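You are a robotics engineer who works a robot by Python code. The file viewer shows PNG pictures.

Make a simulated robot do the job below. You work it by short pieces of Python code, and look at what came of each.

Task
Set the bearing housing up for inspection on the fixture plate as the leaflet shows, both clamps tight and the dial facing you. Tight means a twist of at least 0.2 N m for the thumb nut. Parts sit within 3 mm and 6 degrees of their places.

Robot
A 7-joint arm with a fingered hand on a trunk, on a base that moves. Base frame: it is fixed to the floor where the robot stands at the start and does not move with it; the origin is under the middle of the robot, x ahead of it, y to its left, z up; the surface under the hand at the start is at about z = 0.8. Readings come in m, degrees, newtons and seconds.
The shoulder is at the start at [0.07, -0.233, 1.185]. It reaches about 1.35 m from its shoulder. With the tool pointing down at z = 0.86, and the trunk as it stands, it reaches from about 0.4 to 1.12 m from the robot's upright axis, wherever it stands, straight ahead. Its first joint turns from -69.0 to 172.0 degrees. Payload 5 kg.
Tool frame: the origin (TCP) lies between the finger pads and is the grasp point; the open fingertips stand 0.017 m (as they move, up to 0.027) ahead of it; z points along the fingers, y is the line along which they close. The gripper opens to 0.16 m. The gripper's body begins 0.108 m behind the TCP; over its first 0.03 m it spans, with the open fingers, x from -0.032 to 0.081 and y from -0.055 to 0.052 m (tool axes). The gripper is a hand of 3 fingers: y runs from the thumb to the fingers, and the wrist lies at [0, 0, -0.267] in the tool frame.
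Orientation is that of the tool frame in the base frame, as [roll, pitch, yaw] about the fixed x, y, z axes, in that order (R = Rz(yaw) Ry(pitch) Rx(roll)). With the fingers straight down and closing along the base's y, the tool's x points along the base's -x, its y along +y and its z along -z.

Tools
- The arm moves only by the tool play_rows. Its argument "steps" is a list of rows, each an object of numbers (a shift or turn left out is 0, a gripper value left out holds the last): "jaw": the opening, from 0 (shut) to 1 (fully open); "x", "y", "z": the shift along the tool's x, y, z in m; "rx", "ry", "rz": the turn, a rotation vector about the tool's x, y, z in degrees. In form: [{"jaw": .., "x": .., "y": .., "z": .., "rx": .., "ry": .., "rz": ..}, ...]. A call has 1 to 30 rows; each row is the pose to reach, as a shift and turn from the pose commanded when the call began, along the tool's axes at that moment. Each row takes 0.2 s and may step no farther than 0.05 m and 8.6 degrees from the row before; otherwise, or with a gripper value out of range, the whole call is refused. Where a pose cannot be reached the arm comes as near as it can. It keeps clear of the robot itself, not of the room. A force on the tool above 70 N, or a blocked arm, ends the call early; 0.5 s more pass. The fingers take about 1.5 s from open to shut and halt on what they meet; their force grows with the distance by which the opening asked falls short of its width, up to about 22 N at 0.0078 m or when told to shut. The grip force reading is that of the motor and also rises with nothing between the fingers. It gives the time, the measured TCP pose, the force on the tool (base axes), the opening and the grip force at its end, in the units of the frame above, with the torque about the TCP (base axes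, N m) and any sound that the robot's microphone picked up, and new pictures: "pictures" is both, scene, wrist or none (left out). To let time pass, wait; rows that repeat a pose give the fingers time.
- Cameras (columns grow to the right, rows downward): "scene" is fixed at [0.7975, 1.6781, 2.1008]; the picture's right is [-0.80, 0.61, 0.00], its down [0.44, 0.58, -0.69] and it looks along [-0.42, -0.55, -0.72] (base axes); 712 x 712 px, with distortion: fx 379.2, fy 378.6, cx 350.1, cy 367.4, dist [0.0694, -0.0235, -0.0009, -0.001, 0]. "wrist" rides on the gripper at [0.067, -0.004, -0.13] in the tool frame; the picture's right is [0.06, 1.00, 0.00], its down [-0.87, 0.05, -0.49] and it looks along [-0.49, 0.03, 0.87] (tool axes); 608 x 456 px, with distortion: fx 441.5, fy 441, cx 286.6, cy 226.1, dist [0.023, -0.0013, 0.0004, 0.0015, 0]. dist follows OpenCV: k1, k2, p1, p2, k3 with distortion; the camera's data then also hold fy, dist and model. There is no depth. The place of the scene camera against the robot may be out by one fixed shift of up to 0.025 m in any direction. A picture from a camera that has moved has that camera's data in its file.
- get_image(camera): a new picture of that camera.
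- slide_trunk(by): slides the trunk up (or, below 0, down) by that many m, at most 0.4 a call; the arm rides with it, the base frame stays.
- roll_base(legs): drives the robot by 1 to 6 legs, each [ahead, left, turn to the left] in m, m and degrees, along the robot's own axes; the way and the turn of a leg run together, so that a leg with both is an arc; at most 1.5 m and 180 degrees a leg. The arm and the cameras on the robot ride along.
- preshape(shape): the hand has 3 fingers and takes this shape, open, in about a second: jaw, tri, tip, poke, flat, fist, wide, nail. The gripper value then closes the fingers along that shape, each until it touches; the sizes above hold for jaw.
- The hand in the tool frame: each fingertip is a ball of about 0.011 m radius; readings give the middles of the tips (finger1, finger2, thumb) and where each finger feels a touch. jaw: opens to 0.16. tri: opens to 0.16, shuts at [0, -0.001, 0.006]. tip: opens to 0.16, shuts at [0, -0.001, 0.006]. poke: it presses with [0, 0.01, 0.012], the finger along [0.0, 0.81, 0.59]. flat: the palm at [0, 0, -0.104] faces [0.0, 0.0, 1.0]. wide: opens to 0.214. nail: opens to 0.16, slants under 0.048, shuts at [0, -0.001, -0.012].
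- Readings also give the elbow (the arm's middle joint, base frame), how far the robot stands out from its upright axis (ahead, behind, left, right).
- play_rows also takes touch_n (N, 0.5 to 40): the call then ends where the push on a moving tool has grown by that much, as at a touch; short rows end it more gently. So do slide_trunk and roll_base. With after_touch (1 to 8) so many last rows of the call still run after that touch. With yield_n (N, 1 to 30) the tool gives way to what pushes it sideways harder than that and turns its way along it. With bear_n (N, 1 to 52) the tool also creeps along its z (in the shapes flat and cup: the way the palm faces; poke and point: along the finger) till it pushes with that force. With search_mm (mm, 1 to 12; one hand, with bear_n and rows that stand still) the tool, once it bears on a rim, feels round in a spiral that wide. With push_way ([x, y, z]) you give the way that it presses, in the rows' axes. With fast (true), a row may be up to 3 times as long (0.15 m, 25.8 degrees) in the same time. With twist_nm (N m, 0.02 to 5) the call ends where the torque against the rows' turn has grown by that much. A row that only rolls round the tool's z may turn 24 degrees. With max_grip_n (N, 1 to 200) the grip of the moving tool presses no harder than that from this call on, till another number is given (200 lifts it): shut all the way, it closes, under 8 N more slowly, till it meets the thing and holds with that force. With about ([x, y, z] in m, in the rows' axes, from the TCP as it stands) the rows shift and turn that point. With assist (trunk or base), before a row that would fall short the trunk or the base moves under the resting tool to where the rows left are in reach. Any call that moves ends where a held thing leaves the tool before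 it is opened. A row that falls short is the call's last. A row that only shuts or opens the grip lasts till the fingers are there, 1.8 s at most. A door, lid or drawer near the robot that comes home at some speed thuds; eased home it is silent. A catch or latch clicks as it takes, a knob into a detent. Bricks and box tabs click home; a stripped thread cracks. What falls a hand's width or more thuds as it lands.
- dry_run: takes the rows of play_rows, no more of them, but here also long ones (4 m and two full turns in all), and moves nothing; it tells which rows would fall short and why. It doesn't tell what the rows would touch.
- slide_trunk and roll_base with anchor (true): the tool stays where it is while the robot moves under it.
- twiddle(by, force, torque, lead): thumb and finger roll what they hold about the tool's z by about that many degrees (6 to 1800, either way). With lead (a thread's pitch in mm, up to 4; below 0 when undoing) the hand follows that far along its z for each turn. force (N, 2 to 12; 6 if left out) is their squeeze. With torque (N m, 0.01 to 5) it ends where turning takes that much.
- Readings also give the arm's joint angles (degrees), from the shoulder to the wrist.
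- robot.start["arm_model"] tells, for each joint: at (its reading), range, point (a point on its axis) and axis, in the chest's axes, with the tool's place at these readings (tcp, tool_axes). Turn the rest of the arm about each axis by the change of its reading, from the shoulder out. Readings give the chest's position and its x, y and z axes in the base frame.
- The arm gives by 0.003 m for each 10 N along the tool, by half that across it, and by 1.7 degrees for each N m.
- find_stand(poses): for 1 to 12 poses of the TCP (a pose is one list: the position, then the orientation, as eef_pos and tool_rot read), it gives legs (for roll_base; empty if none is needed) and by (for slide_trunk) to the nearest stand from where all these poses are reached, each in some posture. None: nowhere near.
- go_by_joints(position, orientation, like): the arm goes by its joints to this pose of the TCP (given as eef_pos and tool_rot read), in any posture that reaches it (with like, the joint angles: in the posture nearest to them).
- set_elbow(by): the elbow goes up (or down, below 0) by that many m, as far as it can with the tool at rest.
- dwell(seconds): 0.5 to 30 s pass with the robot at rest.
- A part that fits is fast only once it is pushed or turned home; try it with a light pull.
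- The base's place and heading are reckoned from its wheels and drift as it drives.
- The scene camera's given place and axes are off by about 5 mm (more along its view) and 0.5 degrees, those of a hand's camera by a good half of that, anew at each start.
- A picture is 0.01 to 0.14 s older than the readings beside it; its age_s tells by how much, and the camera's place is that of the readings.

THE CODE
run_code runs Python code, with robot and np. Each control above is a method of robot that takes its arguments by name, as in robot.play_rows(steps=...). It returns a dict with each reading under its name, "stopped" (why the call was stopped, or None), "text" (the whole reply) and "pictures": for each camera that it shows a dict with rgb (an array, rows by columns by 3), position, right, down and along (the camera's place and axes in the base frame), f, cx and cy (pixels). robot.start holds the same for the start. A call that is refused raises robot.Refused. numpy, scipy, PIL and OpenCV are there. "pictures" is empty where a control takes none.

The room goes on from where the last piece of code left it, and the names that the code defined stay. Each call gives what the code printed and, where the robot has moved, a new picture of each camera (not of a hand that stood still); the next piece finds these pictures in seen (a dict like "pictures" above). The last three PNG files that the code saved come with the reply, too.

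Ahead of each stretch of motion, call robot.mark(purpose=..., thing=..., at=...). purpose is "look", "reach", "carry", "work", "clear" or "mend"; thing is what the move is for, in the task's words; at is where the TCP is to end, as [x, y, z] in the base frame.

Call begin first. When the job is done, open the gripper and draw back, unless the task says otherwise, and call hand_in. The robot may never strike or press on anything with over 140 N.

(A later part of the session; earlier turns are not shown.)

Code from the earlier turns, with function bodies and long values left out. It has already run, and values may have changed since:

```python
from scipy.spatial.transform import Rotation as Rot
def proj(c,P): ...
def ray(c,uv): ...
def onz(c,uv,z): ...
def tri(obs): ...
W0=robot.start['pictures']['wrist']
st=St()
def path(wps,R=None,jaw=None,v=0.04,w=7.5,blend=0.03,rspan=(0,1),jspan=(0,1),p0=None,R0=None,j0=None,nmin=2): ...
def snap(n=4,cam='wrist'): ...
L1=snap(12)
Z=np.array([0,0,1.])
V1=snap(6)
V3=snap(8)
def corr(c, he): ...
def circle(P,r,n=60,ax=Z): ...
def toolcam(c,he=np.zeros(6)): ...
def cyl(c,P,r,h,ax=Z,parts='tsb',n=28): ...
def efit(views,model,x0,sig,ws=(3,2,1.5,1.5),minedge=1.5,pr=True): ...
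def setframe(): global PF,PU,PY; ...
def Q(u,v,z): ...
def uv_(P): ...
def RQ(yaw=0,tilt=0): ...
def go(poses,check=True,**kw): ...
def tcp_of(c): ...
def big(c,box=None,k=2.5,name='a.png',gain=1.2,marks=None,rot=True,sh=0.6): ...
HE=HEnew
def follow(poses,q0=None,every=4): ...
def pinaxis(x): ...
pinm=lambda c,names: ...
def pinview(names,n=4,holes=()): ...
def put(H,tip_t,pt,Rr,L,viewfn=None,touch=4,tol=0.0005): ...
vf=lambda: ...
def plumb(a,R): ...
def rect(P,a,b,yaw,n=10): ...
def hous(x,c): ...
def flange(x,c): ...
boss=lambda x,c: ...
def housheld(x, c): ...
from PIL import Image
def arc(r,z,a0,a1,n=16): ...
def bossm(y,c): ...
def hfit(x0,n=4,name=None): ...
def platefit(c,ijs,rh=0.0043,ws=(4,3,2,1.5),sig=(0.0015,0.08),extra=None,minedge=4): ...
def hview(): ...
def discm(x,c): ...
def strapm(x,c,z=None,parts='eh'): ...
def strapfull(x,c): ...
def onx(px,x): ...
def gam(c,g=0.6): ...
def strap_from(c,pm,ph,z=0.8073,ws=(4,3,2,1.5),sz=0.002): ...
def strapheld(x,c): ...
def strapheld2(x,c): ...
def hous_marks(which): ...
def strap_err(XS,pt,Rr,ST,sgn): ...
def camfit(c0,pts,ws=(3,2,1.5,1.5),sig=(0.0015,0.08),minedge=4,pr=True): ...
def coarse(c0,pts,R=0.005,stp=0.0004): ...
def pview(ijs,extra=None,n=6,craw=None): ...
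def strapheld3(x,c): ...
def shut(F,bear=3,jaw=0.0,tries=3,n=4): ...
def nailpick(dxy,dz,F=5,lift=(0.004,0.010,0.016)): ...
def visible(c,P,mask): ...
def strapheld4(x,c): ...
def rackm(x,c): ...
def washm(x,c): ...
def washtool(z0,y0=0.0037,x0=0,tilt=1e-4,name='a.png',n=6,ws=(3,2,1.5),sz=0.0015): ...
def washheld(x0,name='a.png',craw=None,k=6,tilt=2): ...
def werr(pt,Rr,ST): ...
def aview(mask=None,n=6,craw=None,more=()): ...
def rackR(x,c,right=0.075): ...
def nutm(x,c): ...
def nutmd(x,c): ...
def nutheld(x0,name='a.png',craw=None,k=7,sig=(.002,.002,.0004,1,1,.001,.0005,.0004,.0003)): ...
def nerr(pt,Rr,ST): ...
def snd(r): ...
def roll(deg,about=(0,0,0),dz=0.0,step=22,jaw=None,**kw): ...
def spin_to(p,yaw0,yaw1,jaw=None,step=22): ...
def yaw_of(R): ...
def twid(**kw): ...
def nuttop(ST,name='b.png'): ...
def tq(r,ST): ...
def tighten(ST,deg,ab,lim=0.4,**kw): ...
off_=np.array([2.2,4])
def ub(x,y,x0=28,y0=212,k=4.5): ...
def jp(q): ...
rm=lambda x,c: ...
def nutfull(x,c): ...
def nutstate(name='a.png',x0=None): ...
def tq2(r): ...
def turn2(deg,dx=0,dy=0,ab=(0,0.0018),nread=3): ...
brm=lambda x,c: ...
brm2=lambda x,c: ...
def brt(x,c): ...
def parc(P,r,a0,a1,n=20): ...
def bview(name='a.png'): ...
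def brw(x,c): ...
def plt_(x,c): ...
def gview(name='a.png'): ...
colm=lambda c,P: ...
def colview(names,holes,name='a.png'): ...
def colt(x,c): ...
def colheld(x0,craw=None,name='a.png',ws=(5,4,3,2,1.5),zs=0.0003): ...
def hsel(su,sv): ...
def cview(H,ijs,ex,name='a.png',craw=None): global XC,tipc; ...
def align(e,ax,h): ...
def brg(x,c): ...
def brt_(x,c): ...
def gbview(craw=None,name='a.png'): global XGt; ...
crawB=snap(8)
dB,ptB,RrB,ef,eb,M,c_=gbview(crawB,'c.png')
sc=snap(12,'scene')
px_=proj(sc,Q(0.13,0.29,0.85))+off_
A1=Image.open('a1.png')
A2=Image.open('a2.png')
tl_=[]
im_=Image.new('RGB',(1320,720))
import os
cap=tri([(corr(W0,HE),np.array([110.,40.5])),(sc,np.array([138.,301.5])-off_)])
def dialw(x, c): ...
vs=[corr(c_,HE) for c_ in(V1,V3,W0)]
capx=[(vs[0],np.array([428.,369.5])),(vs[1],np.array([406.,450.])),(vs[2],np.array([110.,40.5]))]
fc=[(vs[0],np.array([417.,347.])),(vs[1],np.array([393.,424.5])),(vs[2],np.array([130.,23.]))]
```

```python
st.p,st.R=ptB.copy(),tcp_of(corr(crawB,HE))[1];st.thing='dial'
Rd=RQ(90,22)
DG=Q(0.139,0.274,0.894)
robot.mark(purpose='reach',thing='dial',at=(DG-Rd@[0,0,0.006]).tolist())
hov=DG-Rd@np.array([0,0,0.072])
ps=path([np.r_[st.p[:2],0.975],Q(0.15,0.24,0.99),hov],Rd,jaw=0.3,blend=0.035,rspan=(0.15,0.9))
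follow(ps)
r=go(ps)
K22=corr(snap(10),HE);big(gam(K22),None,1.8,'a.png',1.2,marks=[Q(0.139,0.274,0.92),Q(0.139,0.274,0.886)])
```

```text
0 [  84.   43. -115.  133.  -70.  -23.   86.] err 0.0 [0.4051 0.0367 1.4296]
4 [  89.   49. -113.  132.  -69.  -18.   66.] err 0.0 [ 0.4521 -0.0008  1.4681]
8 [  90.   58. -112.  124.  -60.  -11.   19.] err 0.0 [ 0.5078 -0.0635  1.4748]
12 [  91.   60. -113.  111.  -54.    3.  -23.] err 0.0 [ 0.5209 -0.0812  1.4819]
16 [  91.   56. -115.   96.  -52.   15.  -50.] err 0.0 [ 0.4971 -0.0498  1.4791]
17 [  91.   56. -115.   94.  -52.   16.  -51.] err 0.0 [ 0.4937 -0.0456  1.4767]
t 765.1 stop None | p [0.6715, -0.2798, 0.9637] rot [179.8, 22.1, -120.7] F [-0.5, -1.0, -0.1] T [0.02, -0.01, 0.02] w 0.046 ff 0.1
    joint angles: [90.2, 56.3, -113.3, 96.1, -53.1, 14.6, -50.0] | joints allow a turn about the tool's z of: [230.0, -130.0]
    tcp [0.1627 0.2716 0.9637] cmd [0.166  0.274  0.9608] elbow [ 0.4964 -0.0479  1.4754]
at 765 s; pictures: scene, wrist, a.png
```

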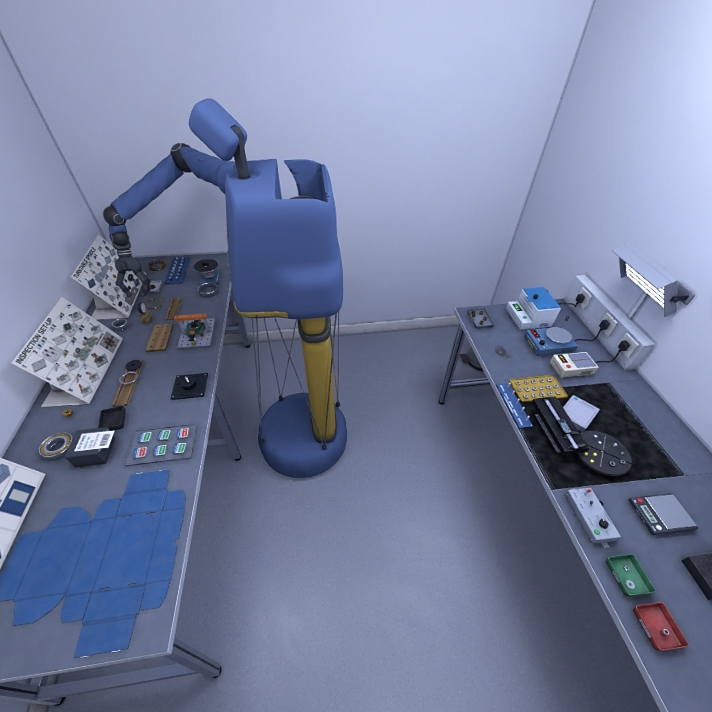

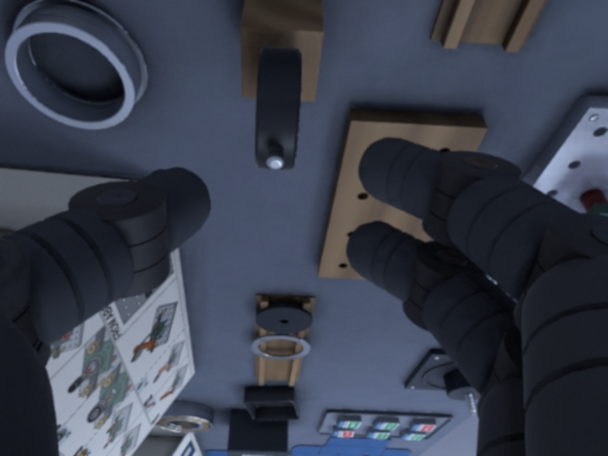

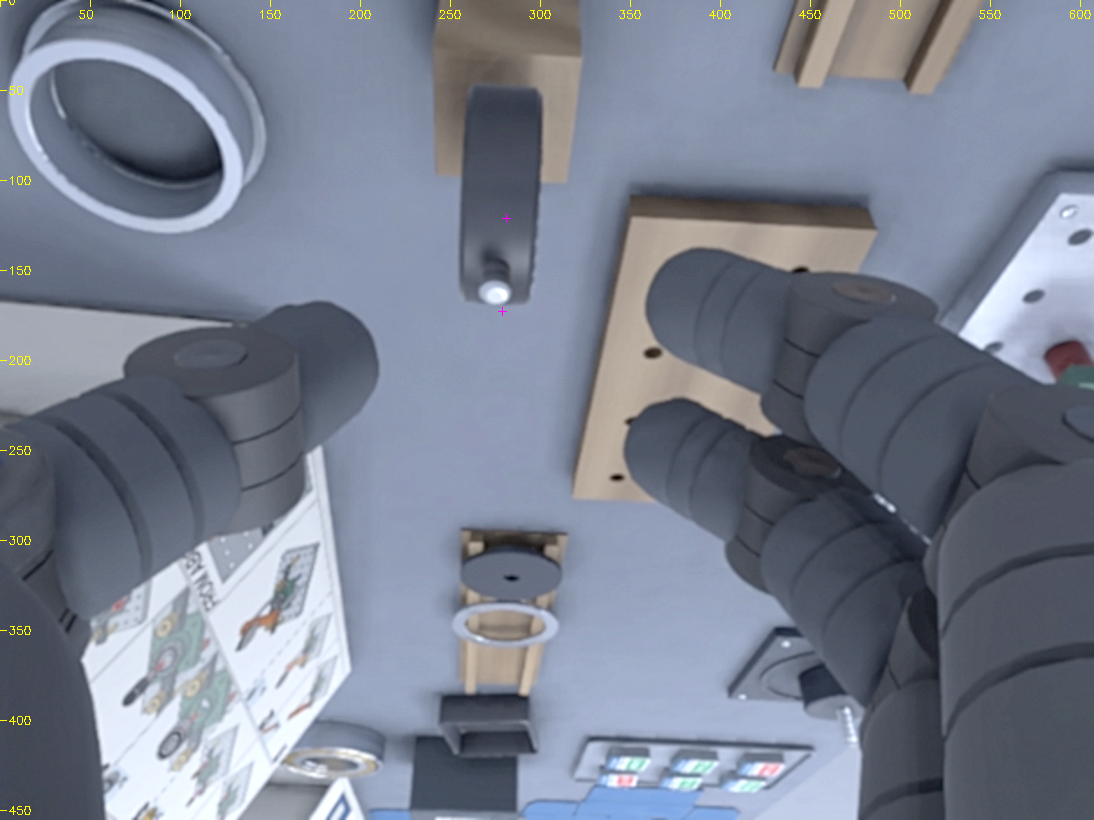

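```python
k22=(K22,np.array([274.5,162.]))
for i in range(3):
    t_=tri([capx[i],k22]);print(i,uv_(t_[0]),t_[1])
def dial_body(P,n_,up,R_,T_,capH,c,hub=True):
    """outline of the drum seen about edge-on: near arcs of both rims, the two silhouette lines, the cap"""
    v=c['position']-P;vp=v-n_*(v@n_);d_=np.linalg.norm(vp);a=vp/d_;b=np.cross(n_,a);al=np.arccos(R_/d_)
    t=np.linspace(-al*0.92,al*0.92,22)[:,None];L=[P+s*T_*n_+R_*(np.cos(t)*a+np.sin(t)*b) for s in(1,-1)]
    for s in(1,-1):
        sp=P+R_*(np.cos(al)*a+s*np.sin(al)*b)
        L.append(sp+n_*np.linspace(-0.75*T_,0.75*T_,8)[:,None])
    L.append(circle(P+up*capH,0.0038,20,up))
    return L
def dw(x,c):
    n_=-PF*np.cos(np.radians(x[3]))+PU*np.sin(np.radians(x[3]));return dial_body(Q(*x[:3]),n_,Z,x[4],x[5],x[6],c)
XD=efit([gam(K22)],dw,[0.139,0.2755,0.881,0,0.028,0.0095,0.035],[.003,.003,.004,2,.001,.001,.002],ws=(6,4,3,2,1.5))
big(gam(K22),(225,10,335,185),6,'a.png',1.3,marks=dw(XD,K22))
```

```text
0 [0.1355 0.2761 0.9104] [array([-0.2, -0.2]), array([-0.5,  0.6])]
1 [0.1436 0.2755 0.9181] [array([0.5, 0.3]), array([ 1.1, -1. ])]
2 [0.1396 0.2763 0.9147] [array([ 0.1, -0.7]), array([-1. ,  0.3])]
fit [0.1333 0.276  0.8706 0.0438 0.0284 0.0094 0.0372] med px 0.13 used [77]
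at 765 s; pictures: a.png
```

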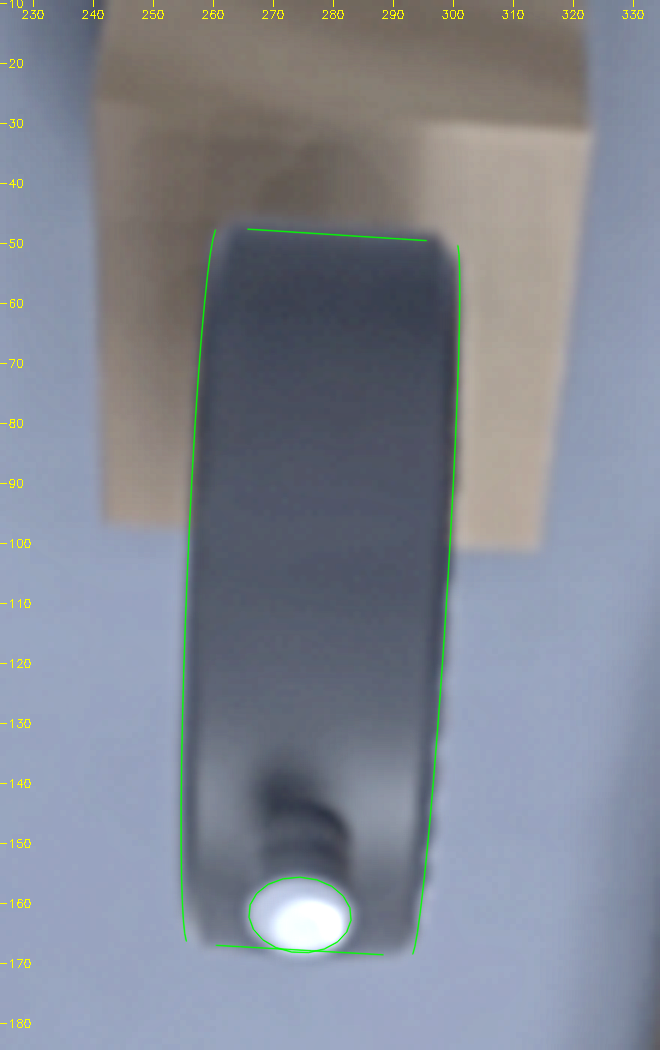

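```python
st.p,st.R=tcp_of(K22)
DG=Q(0.1375,0.276,0.887)
tgt=DG-Rd@np.array([0,0.0003,0.016])
r=go(path([tgt],Rd,jaw=0.21,v=0.016))
craw=snap(10);K23=corr(craw,HE);pt,Rr=tcp_of(K23)
big(gam(K23),None,1.8,'b.png',1.2)
XD=efit([gam(K22),gam(K23)],dw,[0.1375,0.276,0.8775,0,0.0272,0.009,0.0358],[.003,.002,.004,1,.001,.001,.002],ws=(8,6,4,3,2,1.5))
big(gam(K23),(215,40,345,290),4.2,'a.png',1.3,marks=dw(XD,K23));print(Rr.T@(Q(*XD[:3])-pt))
```

```text
t 766.8 stop None | p [0.6826, -0.2677, 0.899] rot [179.9, 22.0, -120.6] F [0.5, 0.6, 0.7] T [0.0, -0.01, -0.02] w 0.0335 ff 0.1
    joint angles: [84.9, 53.1, -114.0, 92.4, -48.4, 12.7, -50.8] | joints allow a turn about the tool's z of: [230.0, -130.0]
    tcp [0.1467 0.275  0.899 ] cmd [0.1435 0.2763 0.9018] elbow [ 0.4737 -0.0281  1.4442]
fit [0.1461 0.2761 0.888  1.0305 0.0255 0.0083 0.0334] med px 0.50 used [74, 66]
[0.0055 0.0015 0.0098]
at 767 s; pictures: scene, wrist, b.png, a.png
```

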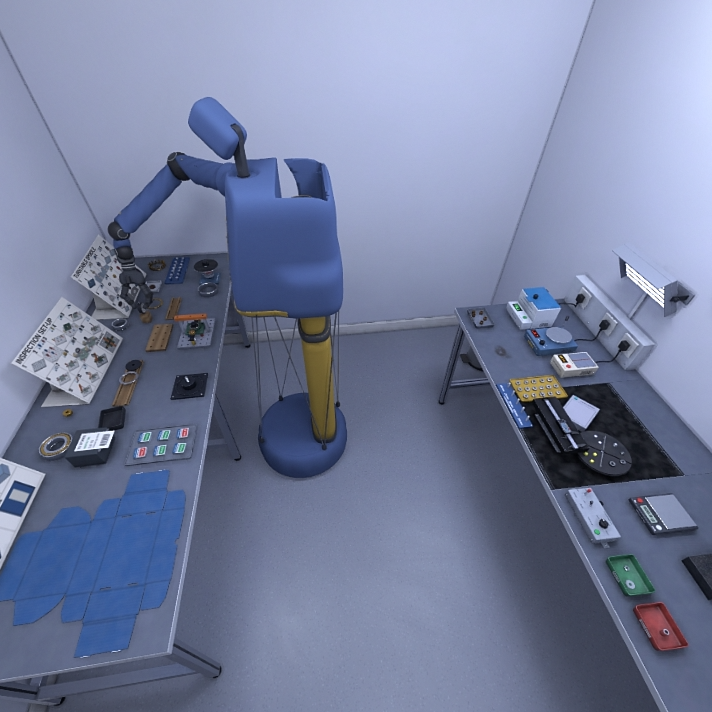

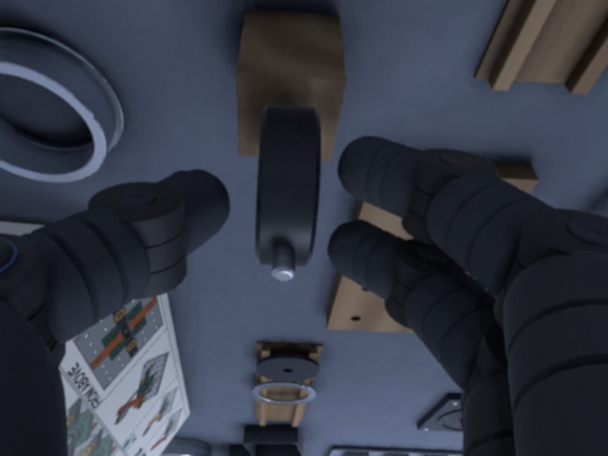

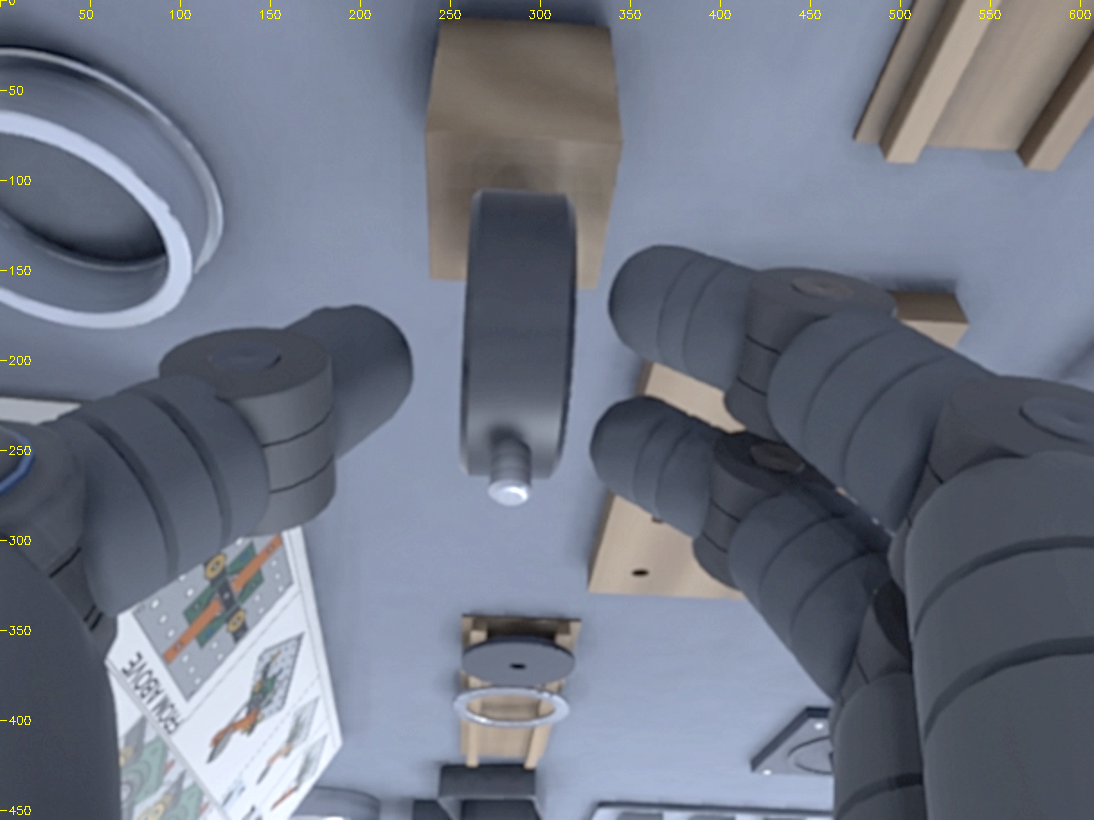

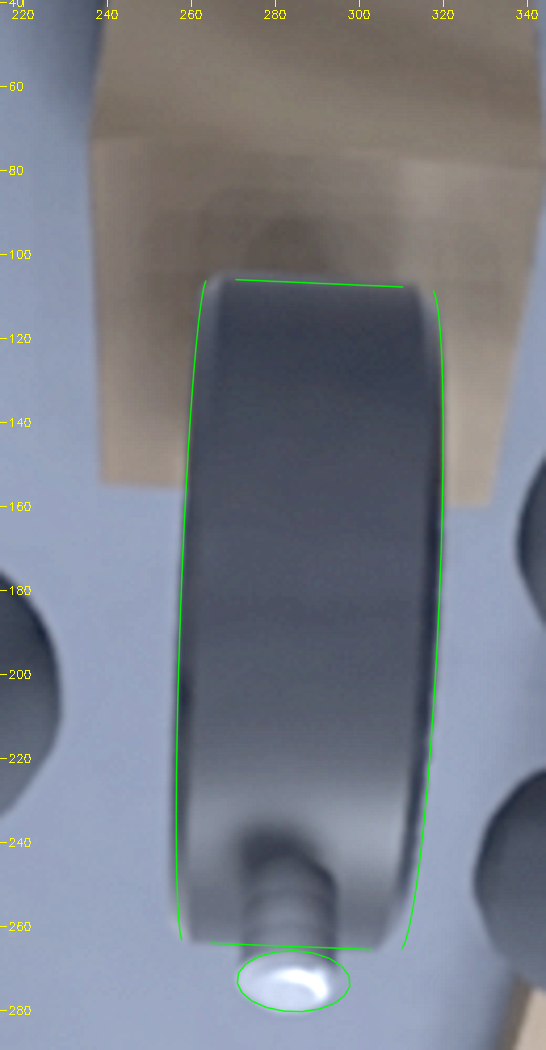

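```python
def blk(x,c):
    u_,v_,h_,a_,b_=x;zb=0.7985
    t=np.linspace(-0.85,0.85,12)[:,None];s=np.linspace(0.1,0.9,8)[:,None]
    L=[Q(u_+a_,v_,zb)+PF*b_*t,Q(u_+a_,v_,zb+h_)+PF*b_*t]
    for sg in(1,-1):
        L+=[Q(u_+a_,v_+sg*b_,zb)+Z*h_*s,Q(u_,v_+sg*b_,zb+h_)+PU*a_*t,Q(u_-a_,v_,zb+h_)+sg*PF*b_*np.linspace(0.65,0.92,4)[:,None]]
    return L
p_=uv_(onz(K23,np.array([292.,13.]),0.7985));print(p_,uv_(onz(K23,np.array([246.,11.]),0.7985)),uv_(onz(K23,np.array([338.,15.]),0.7985)))
d_=ray(K23,np.array([291.,76.]));t_=(p_[0]-uv_(K23['position'])[0])/(d_@PU);top_=uv_(K23['position']+t_*d_);print(top_,uv_(onz(K23,np.array([286.,157.]),top_[2])))
far_=uv_(onz(K23,np.array([286.,157.]),top_[2]))
XK=efit([gam(K23)],blk,[(p_[0]+far_[0])/2,p_[1],top_[2]-0.7985,(p_[0]-far_[0])/2,0.02],[.002,.002,.002,.002,.002],ws=(4,3,2,1.5))
XD=efit([gam(K23)],dw,[0.1461,0.2761,0.888,0.5,0.0255,0.0083,0.0334],[.003,.002,.004,1,.0001,.001,.002],ws=(3,2,1.5))
C_=uv_(K23['position']);k_=(XK[0]-C_[0])/(XD[0]-C_[0]);XD2=np.r_[C_+(XD[:3]-C_)*k_,XD[3],XD[4:]*k_];print(k_,XD2)
big(gam(K23),(215,0,365,290),3.6,'a.png',1.3,marks=blk(XK,K23)+dw(XD2,K23));print(Rr.T@(Q(*XD2[:3])-pt))
```

```text
[0.16   0.2767 0.7985] [0.1596 0.2964 0.7985] [0.1604 0.2569 0.7985]
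[0.16   0.2763 0.8456] [0.1204 0.2759 0.8456]
fit [0.1408 0.2765 0.0482 0.0198 0.02  ] med px 0.18 used [70]
fit [0.143  0.2763 0.8852 0.2022 0.0261 0.0086 0.0343] med px 0.13 used [69]
1.0196668971162481 [0.1408 0.2763 0.8832 0.2022 0.0267 0.0088 0.035 ]
[0.0025 0.0013 0.0162]
at 767 s; pictures: a.png
```

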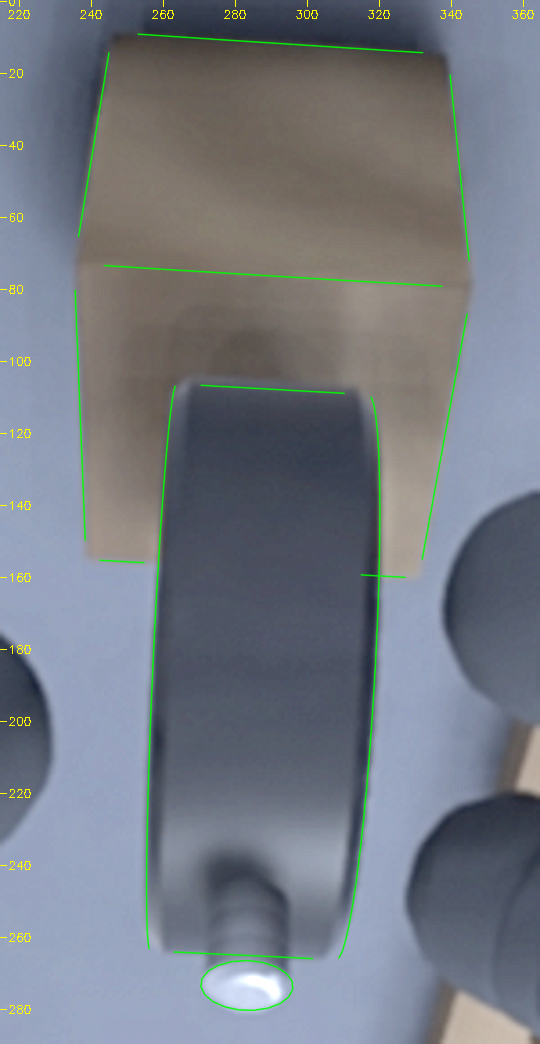

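```python
p1=st.p+st.R@np.array([-0.0005,0.001,0.002])
r=go([(p1,st.R,0.17),(p1,st.R,0.14)],check=False,quiet=True)
r=shut(14,bear=0,n=3)
craw=snap(10);tc=toolcam(craw,HE);pt,Rr=tcp_of(corr(craw,HE))
K24=corr(craw,HE)
XK2=efit([gam(K24)],blk,XK,[.002,.002,.0001,.0001,.0001],ws=(6,4,3,2,1.5))
def dt(x,c):
    M=Rot.from_rotvec([x[3],0,0],degrees=True).as_matrix()@Rot.from_rotvec([0,0,x[5]],degrees=True).as_matrix()
    n_=M@[0,1.,0];up=M@np.array([-np.sin(np.radians(x[4])),0,-np.cos(np.radians(x[4]))])
    L=dial_body(x[:3],n_,up,XD2[4],XD2[5],XD2[6],c)
    keep=lambda l,a,b:l[a:b]
    return [L[0][:5],L[0][-5:],L[1][:6],L[1][-6:]]+L[2:]
ctr_=Rr.T@(Q(XK2[0],XK2[1],XD2[2])-pt);print(ctr_)
XDt=efit([gam(tc)],dt,np.r_[ctr_,0,22,0],[.001,.001,.001,1,1,1],ws=(5,3,2,1.5))
big(gam(tc),(215,0,365,310),3.4,'a.png',1.3,marks=dt(XDt,tc));XDt0=XDt.copy();Rr0=Rr.copy();c_grip=tc
```

```text
t 769.8 stop None | p [0.6845, -0.267, 0.897] rot [179.8, 22.0, -120.6] F [-1.0, 0.5, 0.0] T [0.03, 0.01, 0.01] w 0.0146 ff 14.2
    mean force: [-0.24, 0.17, 0.06] | touch: [[0.015, 0.0089, 0.0061], [-0.015, 0.009, 0.0066], [0.0007, -0.009, 0.0045]] | joint angles: [84.8, 53.0, -114.0, 92.3, -48.3, 12.7, -50.8] | joints allow a turn about the tool's z of: [230.0, -130.0]
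    tcp [0.1451 0.2763 0.897 ] cmd [0.1423 0.2753 0.9002] elbow [ 0.4741 -0.0285  1.4424]
[[0.015, 0.017, 0.0064], [-0.0146, 0.0162, 0.0059], [0.0006, -0.0177, 0.0038]]
fit [0.1426 0.2759 0.0481 0.0195 0.0198] med px 0.17 used [65]
[0.0028 0.001  0.0125]
fit [ 0.0024  0.0019  0.0142 -4.2591 22.8029 -1.8411] med px 0.44 used [51]
at 770 s; pictures: scene, wrist, a.png
```

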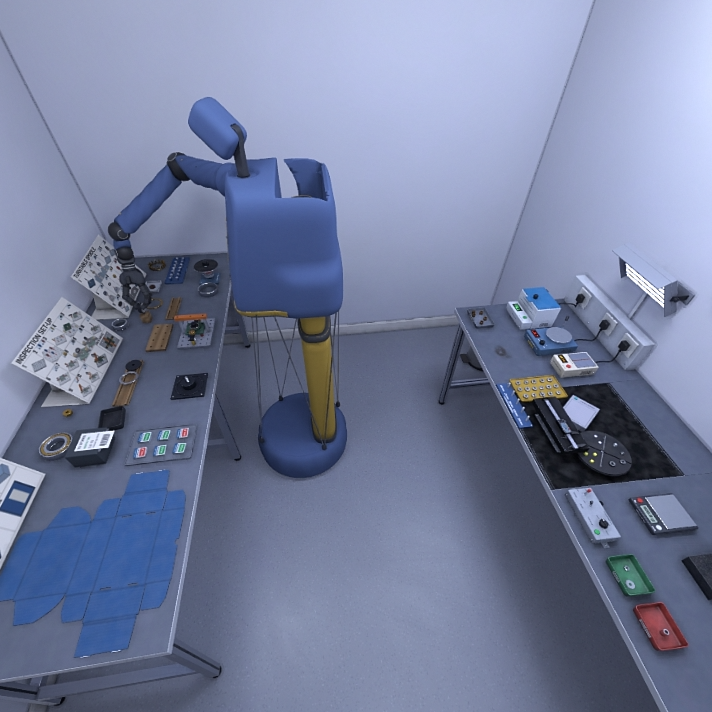

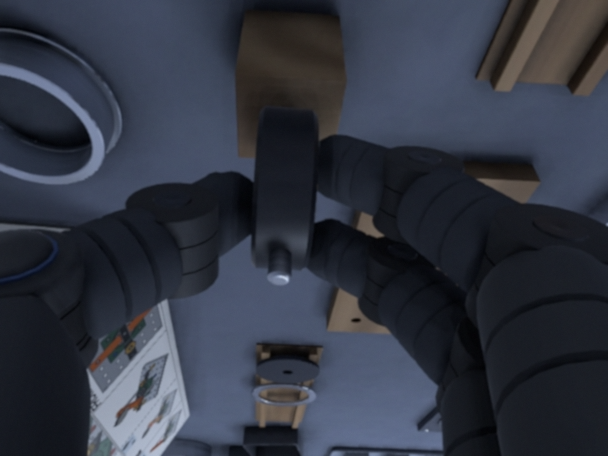

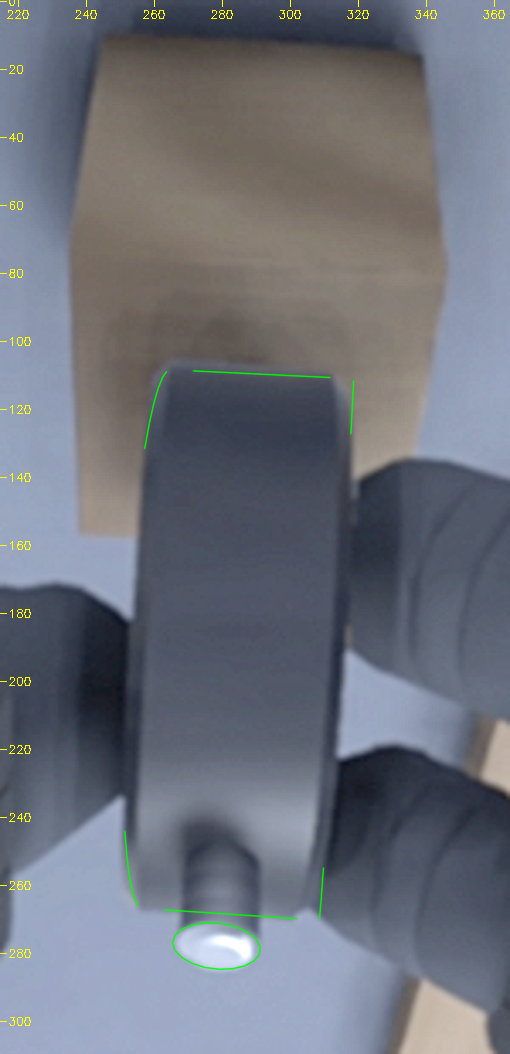

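```python
p0=st.p.copy();robot.mark(purpose='carry',thing='dial',at=Q(0.004,0,0.968).tolist())
r=go([(p0+Z*d_,st.R) for d_ in(0.003,0.008,0.015,0.024,0.034,0.044,0.053,0.060,0.064,0.064,0.064)]);print(r['fingertips'],snd(r))
craw=snap(12);tc=toolcam(craw,HE)
big(gam(tc),(235,30,335,300),4,'a.png',1.4)
```

```text
t 772.2 stop None | p [0.6831, -0.2666, 0.9634] rot [179.9, 22.0, -120.6] F [0.1, 0.2, -1.3] T [0.03, -0.02, -0.02] w 0.0146 ff 14.2
    mean force: [-0.2, 0.02, -1.14] | touch: [[0.0148, 0.0094, 0.0062], [-0.0151, 0.0095, 0.0058], [0.0002, -0.0103, 0.0042]] | joint angles: [89.9, 55.0, -113.3, 96.4, -52.5, 13.8, -48.5] | joints allow a turn about the tool's z of: [230.0, -130.0]
    tcp [0.1454 0.2749 0.9634] cmd [0.1423 0.2753 0.9642] elbow [ 0.4888 -0.042   1.4747]
[[0.015, 0.017, 0.0064], [-0.0146, 0.0162, 0.0059], [0.0006, -0.0177, 0.0038]] []
at 772 s; pictures: scene, wrist, a.png
```

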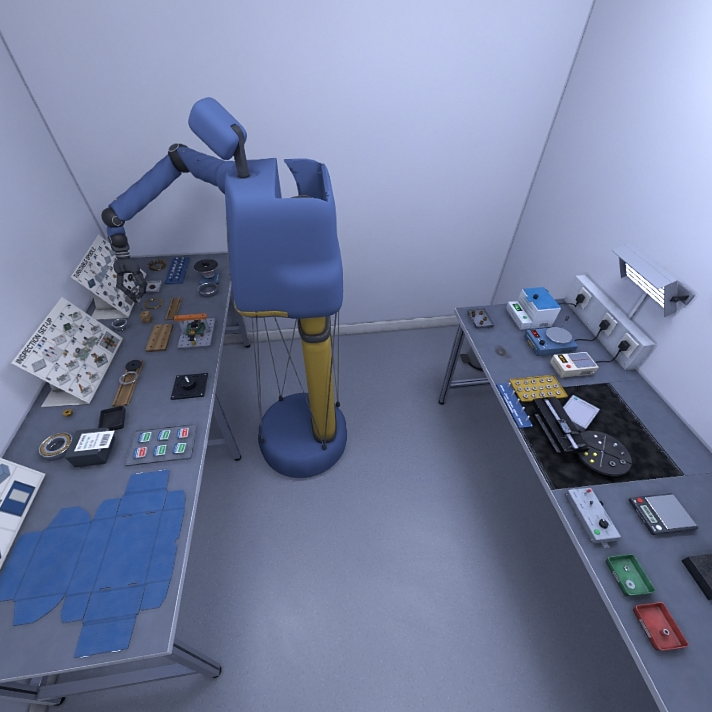

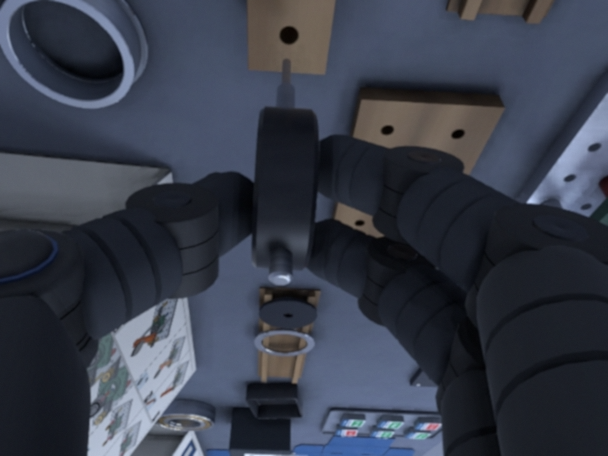

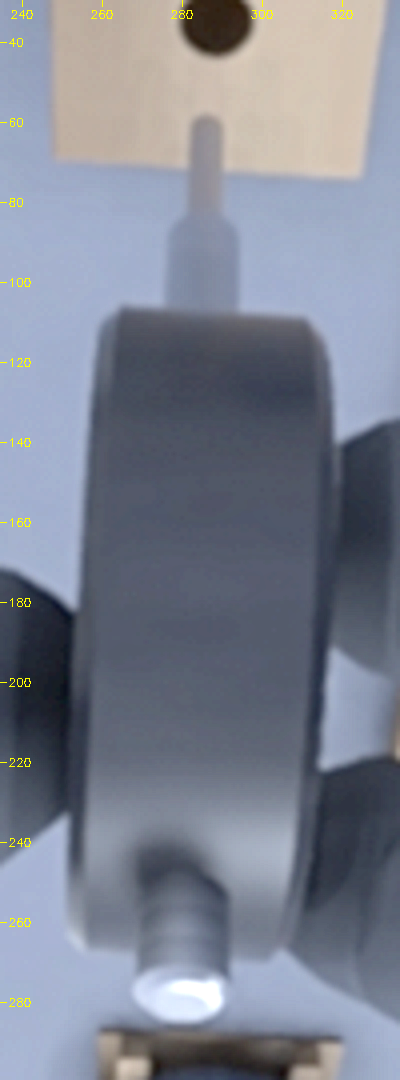

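```python
K25=corr(craw,HE);pt,Rr=tcp_of(K25)
def stem(x,c):
    # x: centre(3), tilt in x-z (deg), lean in y (deg), length to the tip, to the thick part's end, r thick, r thin
    up=np.array([-np.sin(np.radians(x[3])),np.sin(np.radians(x[4])),-np.cos(np.radians(x[3]))]);up/=np.linalg.norm(up);P=x[:3]
    L=cyl(c,P-up*0.048,x[7],x[6]-0.048-0.001,ax=up,parts='s')+cyl(c,P-up*(x[6]+0.008),x[8],x[5]-x[6]-0.009,ax=up,parts='sb')
    L+=[circle(P+up*0.035,0.0037,20,up)]+cyl(c,P+up*0.035,0.0037,0.007,ax=up,parts='s')
    n_=np.array([0,1.,0])-up*up[1];n_/=np.linalg.norm(n_)
    D=dial_body(P,n_,up,XD2[4],XD2[5],XD2[6],c);return L+D[2:4]
for px_ in[(286,60.5),(285.3,89),(279.3,277.5)]:
    d_=ray(tc,np.array(px_,float));up=np.array([-np.sin(np.radians(22)),0,-np.cos(np.radians(22))]);P=np.array([0.0027,0,0.0135])
    s_=np.linalg.solve(np.c_[d_[[0,2]],up[[0,2]]],(P-tc['position'])[[0,2]]);print(px_,'down',s_[1],tc['position']+s_[0]*d_)
XS_=efit([gam(tc)],stem,[0.0027,0,0.0135,22,0,0.080,0.060,0.0038,0.002],[.0005,.001,.0003,.3,1.5,.003,.002,.0003,.0003],ws=(4,3,2,1.5),minedge=2)
big(gam(tc),(235,30,335,300),4,'a.png',1.4,marks=stem(XS_,tc))
hb=onz(K25,np.array([288.7,35.]),0.8467);print('block hole',uv_(hb),'in tool',Rr.T@(hb-pt),'axis foot',Rr.T@(pt+Rr@XS_[:3]-hb))
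```

```text
(286, 60.5) down 0.08029753619177434 [ 0.0328 -0.0005  0.088 ]
(285.3, 89) down 0.05842113962859985 [ 0.0246 -0.0003  0.0677]
(279.3, 277.5) down -0.03484813090110017 [-0.0104  0.0003 -0.0188]
fit [ 0.003   0.0003  0.0134 22.5784  0.4801  0.078   0.06    0.0037  0.0018] med px 0.11 used [89]
block hole [0.1409 0.2762 0.8467] in tool [0.0411 0.0003 0.1103] axis foot [-0.038  -0.     -0.0969]
at 772 s; pictures: a.png
```

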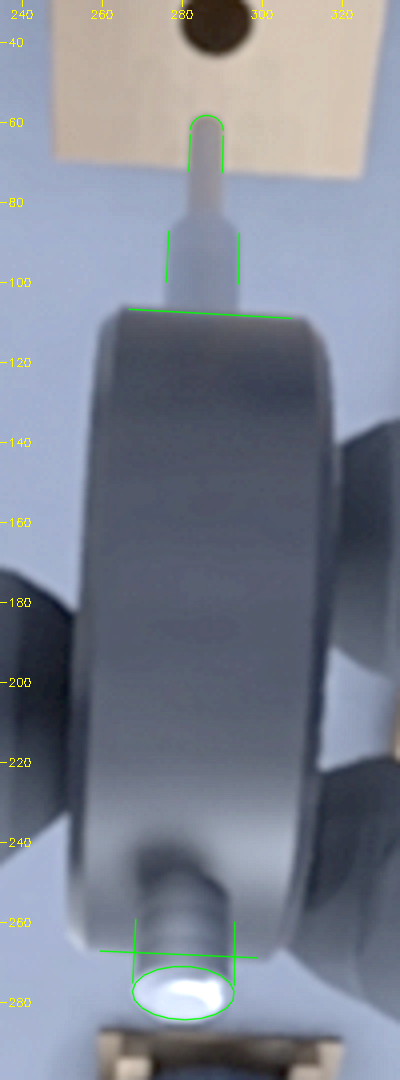

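```python
st.p,st.R=pt.copy(),Rr.copy()
tipd=np.array([0.0328,-0.0005,0.088]);HM=Q(0,0,0.9183)
tgt=HM+Z*0.009-Rd@tipd
ps=path([st.p+Z*0.045,np.r_[tgt[:2]+(PF*0.08+PU*0.04)[:2],tgt[2]+0.025],np.r_[tgt[:2],tgt[2]+0.02],tgt],Rd,blend=0.04,v=0.03)
follow(ps)
r=go(ps);print(r['fingertips'])
craw=snap(12);tc=toolcam(craw,HE);c0=corr(craw,HE)
def brw2(x,c):
    a_=PF*np.cos(np.radians(x[3]))+PU*np.sin(np.radians(x[3]));b_=np.cross(a_,Z);P=Q(*x[:3])
    return [circle(P+a_*s,0.00395,24) for s in(0.06,0,-0.06)]+[P+a_*np.linspace(-0.07,0.07,30)[:,None]+b_*s for s in(0.0121,-0.0121)]
big(gam(c0),None,1.8,'a.png',1.2,marks=brw2([0,0,0.9183,0],c0))
```

```text
0 [  90.   55. -113.   96.  -53.   15.  -49.] err 0.0 [ 0.4911 -0.0382  1.4784]
4 [  93.   60. -112.  110.  -55.   10.  -40.] err 0.0 [ 0.5199 -0.075   1.4954]
8 [  94.   63. -111.  126.  -55.    2.  -31.] err 0.0 [ 0.5368 -0.1     1.4959]
12 [  91.   62. -112.  137.  -54.   -7.  -23.] err 0.0 [ 0.5352 -0.0977  1.4816]
13 [  90.   62. -113.  137.  -53.   -9.  -23.] err 0.0 [ 0.5338 -0.0957  1.4758]
t 775.4 stop None | p [0.5166, -0.0025, 1.02] rot [179.6, 21.9, -120.5] F [0.4, -0.1, -0.5] T [0.03, 0.02, 0.02] w 0.0147 ff 13.9
    touch: [[0.0151, 0.01, 0.0057], [-0.015, 0.0087, 0.0063], [0.0005, -0.0092, 0.0044]] | joint angles: [90.3, 62.0, -112.8, 137.4, -53.5, -8.5, -22.5] | joints allow a turn about the tool's z of: [190.0, -150.0]
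    tcp [ 0.0028 -0.0028  1.02  ] cmd [ 0.0026 -0.0005  1.0212] elbow [ 0.5309 -0.0977  1.4772]
[[0.015, 0.017, 0.0064], [-0.0146, 0.0162, 0.0059], [0.0006, -0.0177, 0.0038]]
at 775 s; pictures: scene, wrist, a.png
```

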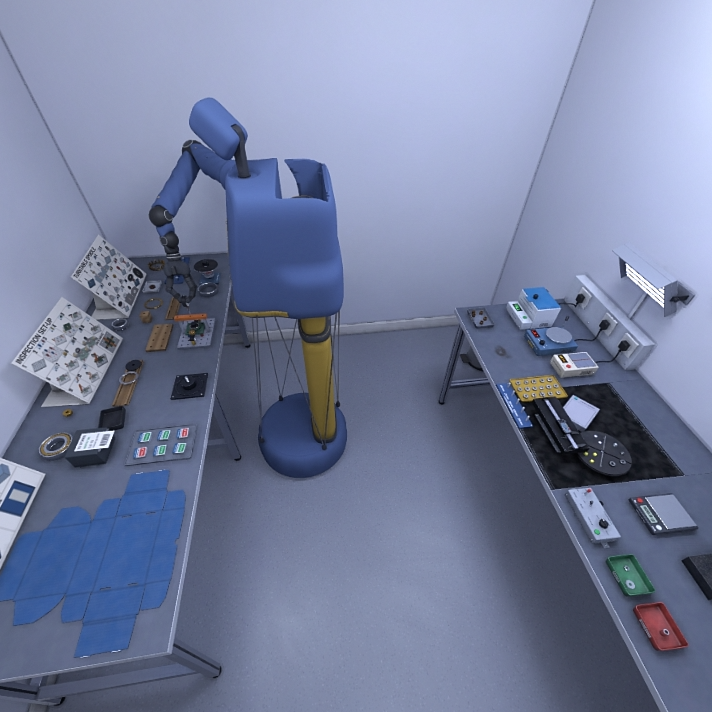

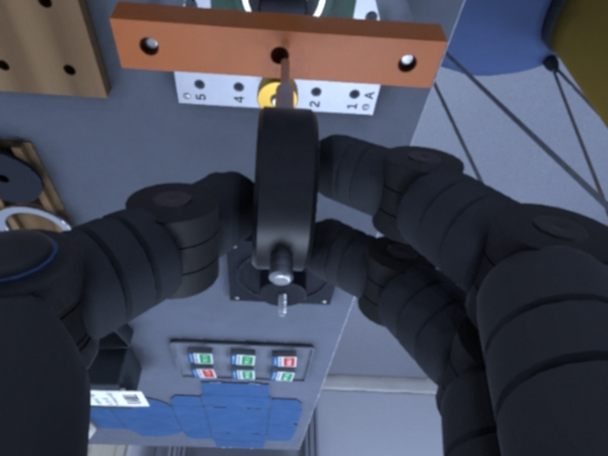

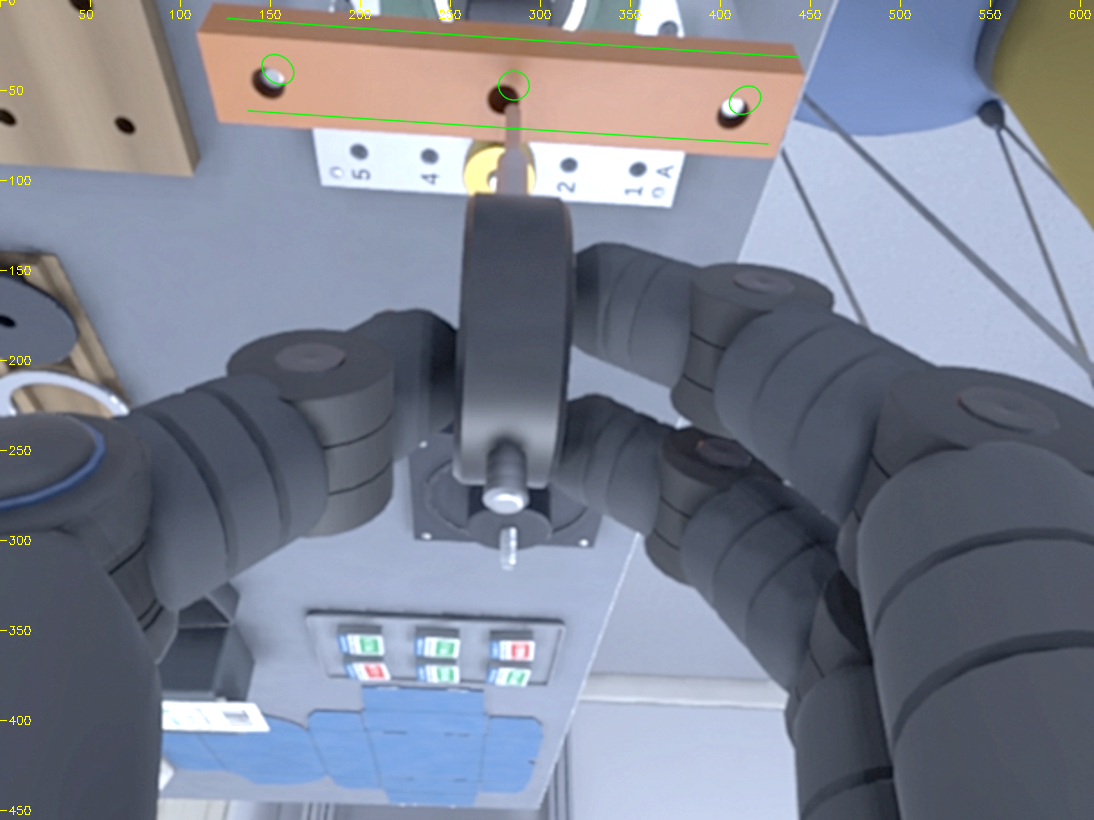

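```python
def brw3(x,c):
    a_=PF*np.cos(np.radians(x[3]))+PU*np.sin(np.radians(x[3]));b_=np.cross(a_,Z);P=Q(*x[:3])
    s1=np.r_[np.linspace(-0.07,-0.015,12)][:,None]
    L=[parc(P+a_*s,0.00395,100,260,12) for s in(0.06,-0.06)]+[parc(P,0.00395,-100,100,14)]
    for sg in(1,-1):
        L+=[P+a_*s1*sg-b_*0.0121,P+a_*s1*sg+b_*0.0121,P+a_*0.0751*sg+b_*np.linspace(-0.011,0.011,8)[:,None]]
    return L
def dview(x0,craw=None,name='a.png',ws=(5,3,2,1.5)):
    global XS_
    craw=snap(12) if craw is None else craw;tc=toolcam(craw,HE);c0=corr(craw,HE);pt,Rr=tcp_of(c0)
    x=efit([gam(c0)],brw3,x0,[.003,.003,.002,1],ws=ws)
    XS_=efit([gam(tc)],stem,XS_,[.0003,.0006,.0002,.3,1,.0002,.001,.0001,.0001],ws=(3,2,1.5),minedge=2)
    up=np.array([-np.sin(np.radians(XS_[3])),np.sin(np.radians(XS_[4])),-np.cos(np.radians(XS_[3]))]);up/=np.linalg.norm(up)
    e=pt+Rr@(XS_[:3]-up*XS_[5])-Q(*x[:3]);ax=Rr@up
    print('tip - hole',np.round([e@PU,e@PF,e[2]],4),'lean',np.degrees([ax@PU,ax@PF]),'hand yaw',yaw_of(Rr),'bridge yaw',x[3])
    big(gam(c0),(200,10,380,130),6,name,1.2,marks=brw3(x,c0)+[l@Rr.T+pt for l in stem(XS_,tc)]);return x,e,ax,pt,Rr
hb=uv_(onz(c0,np.array([280.,55.]),0.9183));print(hb)
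XBR,e,ax,pt,Rr=dview([hb[0],hb[1],0.9183,0],craw)
```

```text
[-0.004   0.0021  0.9183]
fit [-0.0031  0.0025  0.9201  0.1356] med px 0.19 used [101]
fit [ 0.003   0.0001  0.0136 22.8243  0.8385  0.0782  0.06    0.0036  0.0019] med px 0.19 used [88]
tip - hole [ 0.0033 -0.0026  0.0092] lean [-0.8947 -0.47  ] hand yaw 90.04947662730406 bridge yaw 0.13555676126846988
at 775 s; pictures: a.png
```

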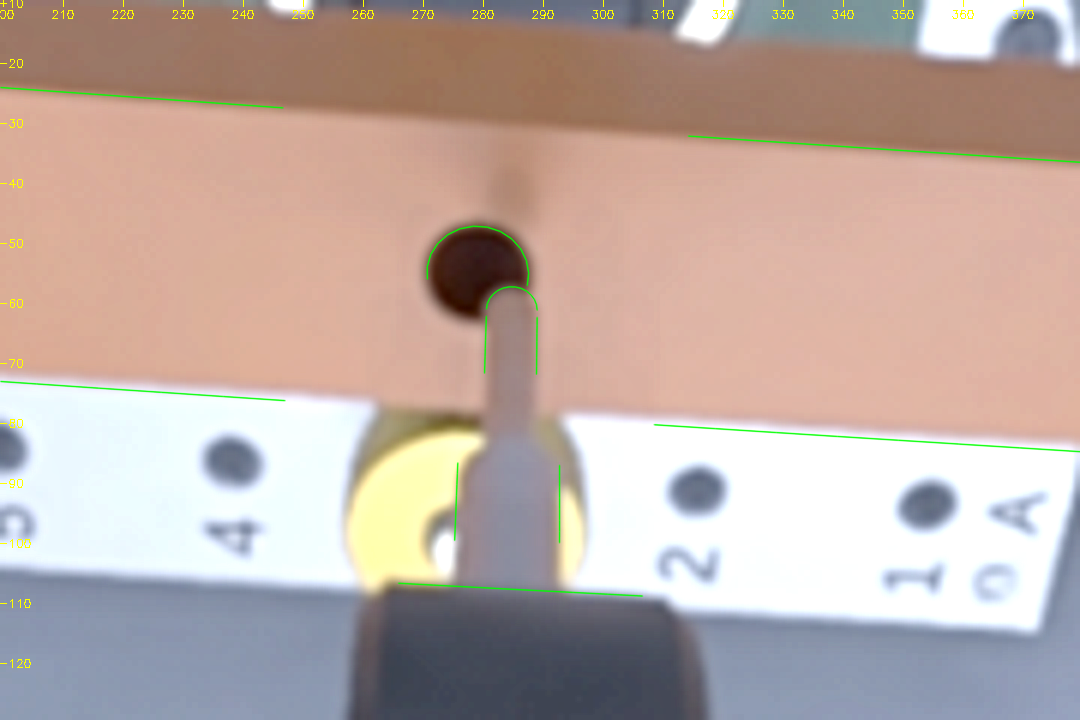

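```python
robot.mark(purpose='work',thing='dial',at=Q(0.003,0,0.968).tolist())
dR_=Rot.from_rotvec(PF*np.radians(0.4)-PU*np.radians(0.45)).as_matrix();Rn=dR_@st.R
pn=st.p-PU*0.0028+PF*0.0026-Z*0.006+(st.R-Rn)@tipd
r=go([(st.p+(pn-st.p)*[0.7,0.7,0.3],Rn),(st.p+(pn-st.p)*[1,1,0.7],Rn),(pn,Rn)])
XBR,e,ax,pt,Rr=dview(XBR)
```

```text
t 776.3 stop None | p [0.521, -0.0024, 1.0153] rot [179.1, 22.7, -120.6] F [-0.1, 0.3, -0.8] T [-0.02, 0.02, 0.01] w 0.0147 ff 14.2
    touch: [[0.0153, 0.009, 0.0061], [-0.0148, 0.0085, 0.0056], [0.0, -0.0091, 0.0042]] | joint angles: [89.6, 61.9, -112.7, 136.3, -52.8, -7.8, -23.4] | joints allow a turn about the tool's z of: [190.0, -140.0]
    tcp [0.0005 0.0009 1.0153] cmd [0.0004 0.0028 1.0152] elbow [ 0.5277 -0.094   1.4742]
fit [-0.0012  0.0015  0.9191 -0.0093] med px 0.18 used [102]
fit [ 0.003   0.0001  0.0137 22.8177  0.8177  0.0782  0.06    0.0036  0.0019] med px 0.13 used [87]
tip - hole [0.0008 0.     0.0044] lean [-0.1674 -0.0652] hand yaw 90.00928614831453 bridge yaw -0.009322198063494769
at 776 s; pictures: scene, wrist, a.png
```

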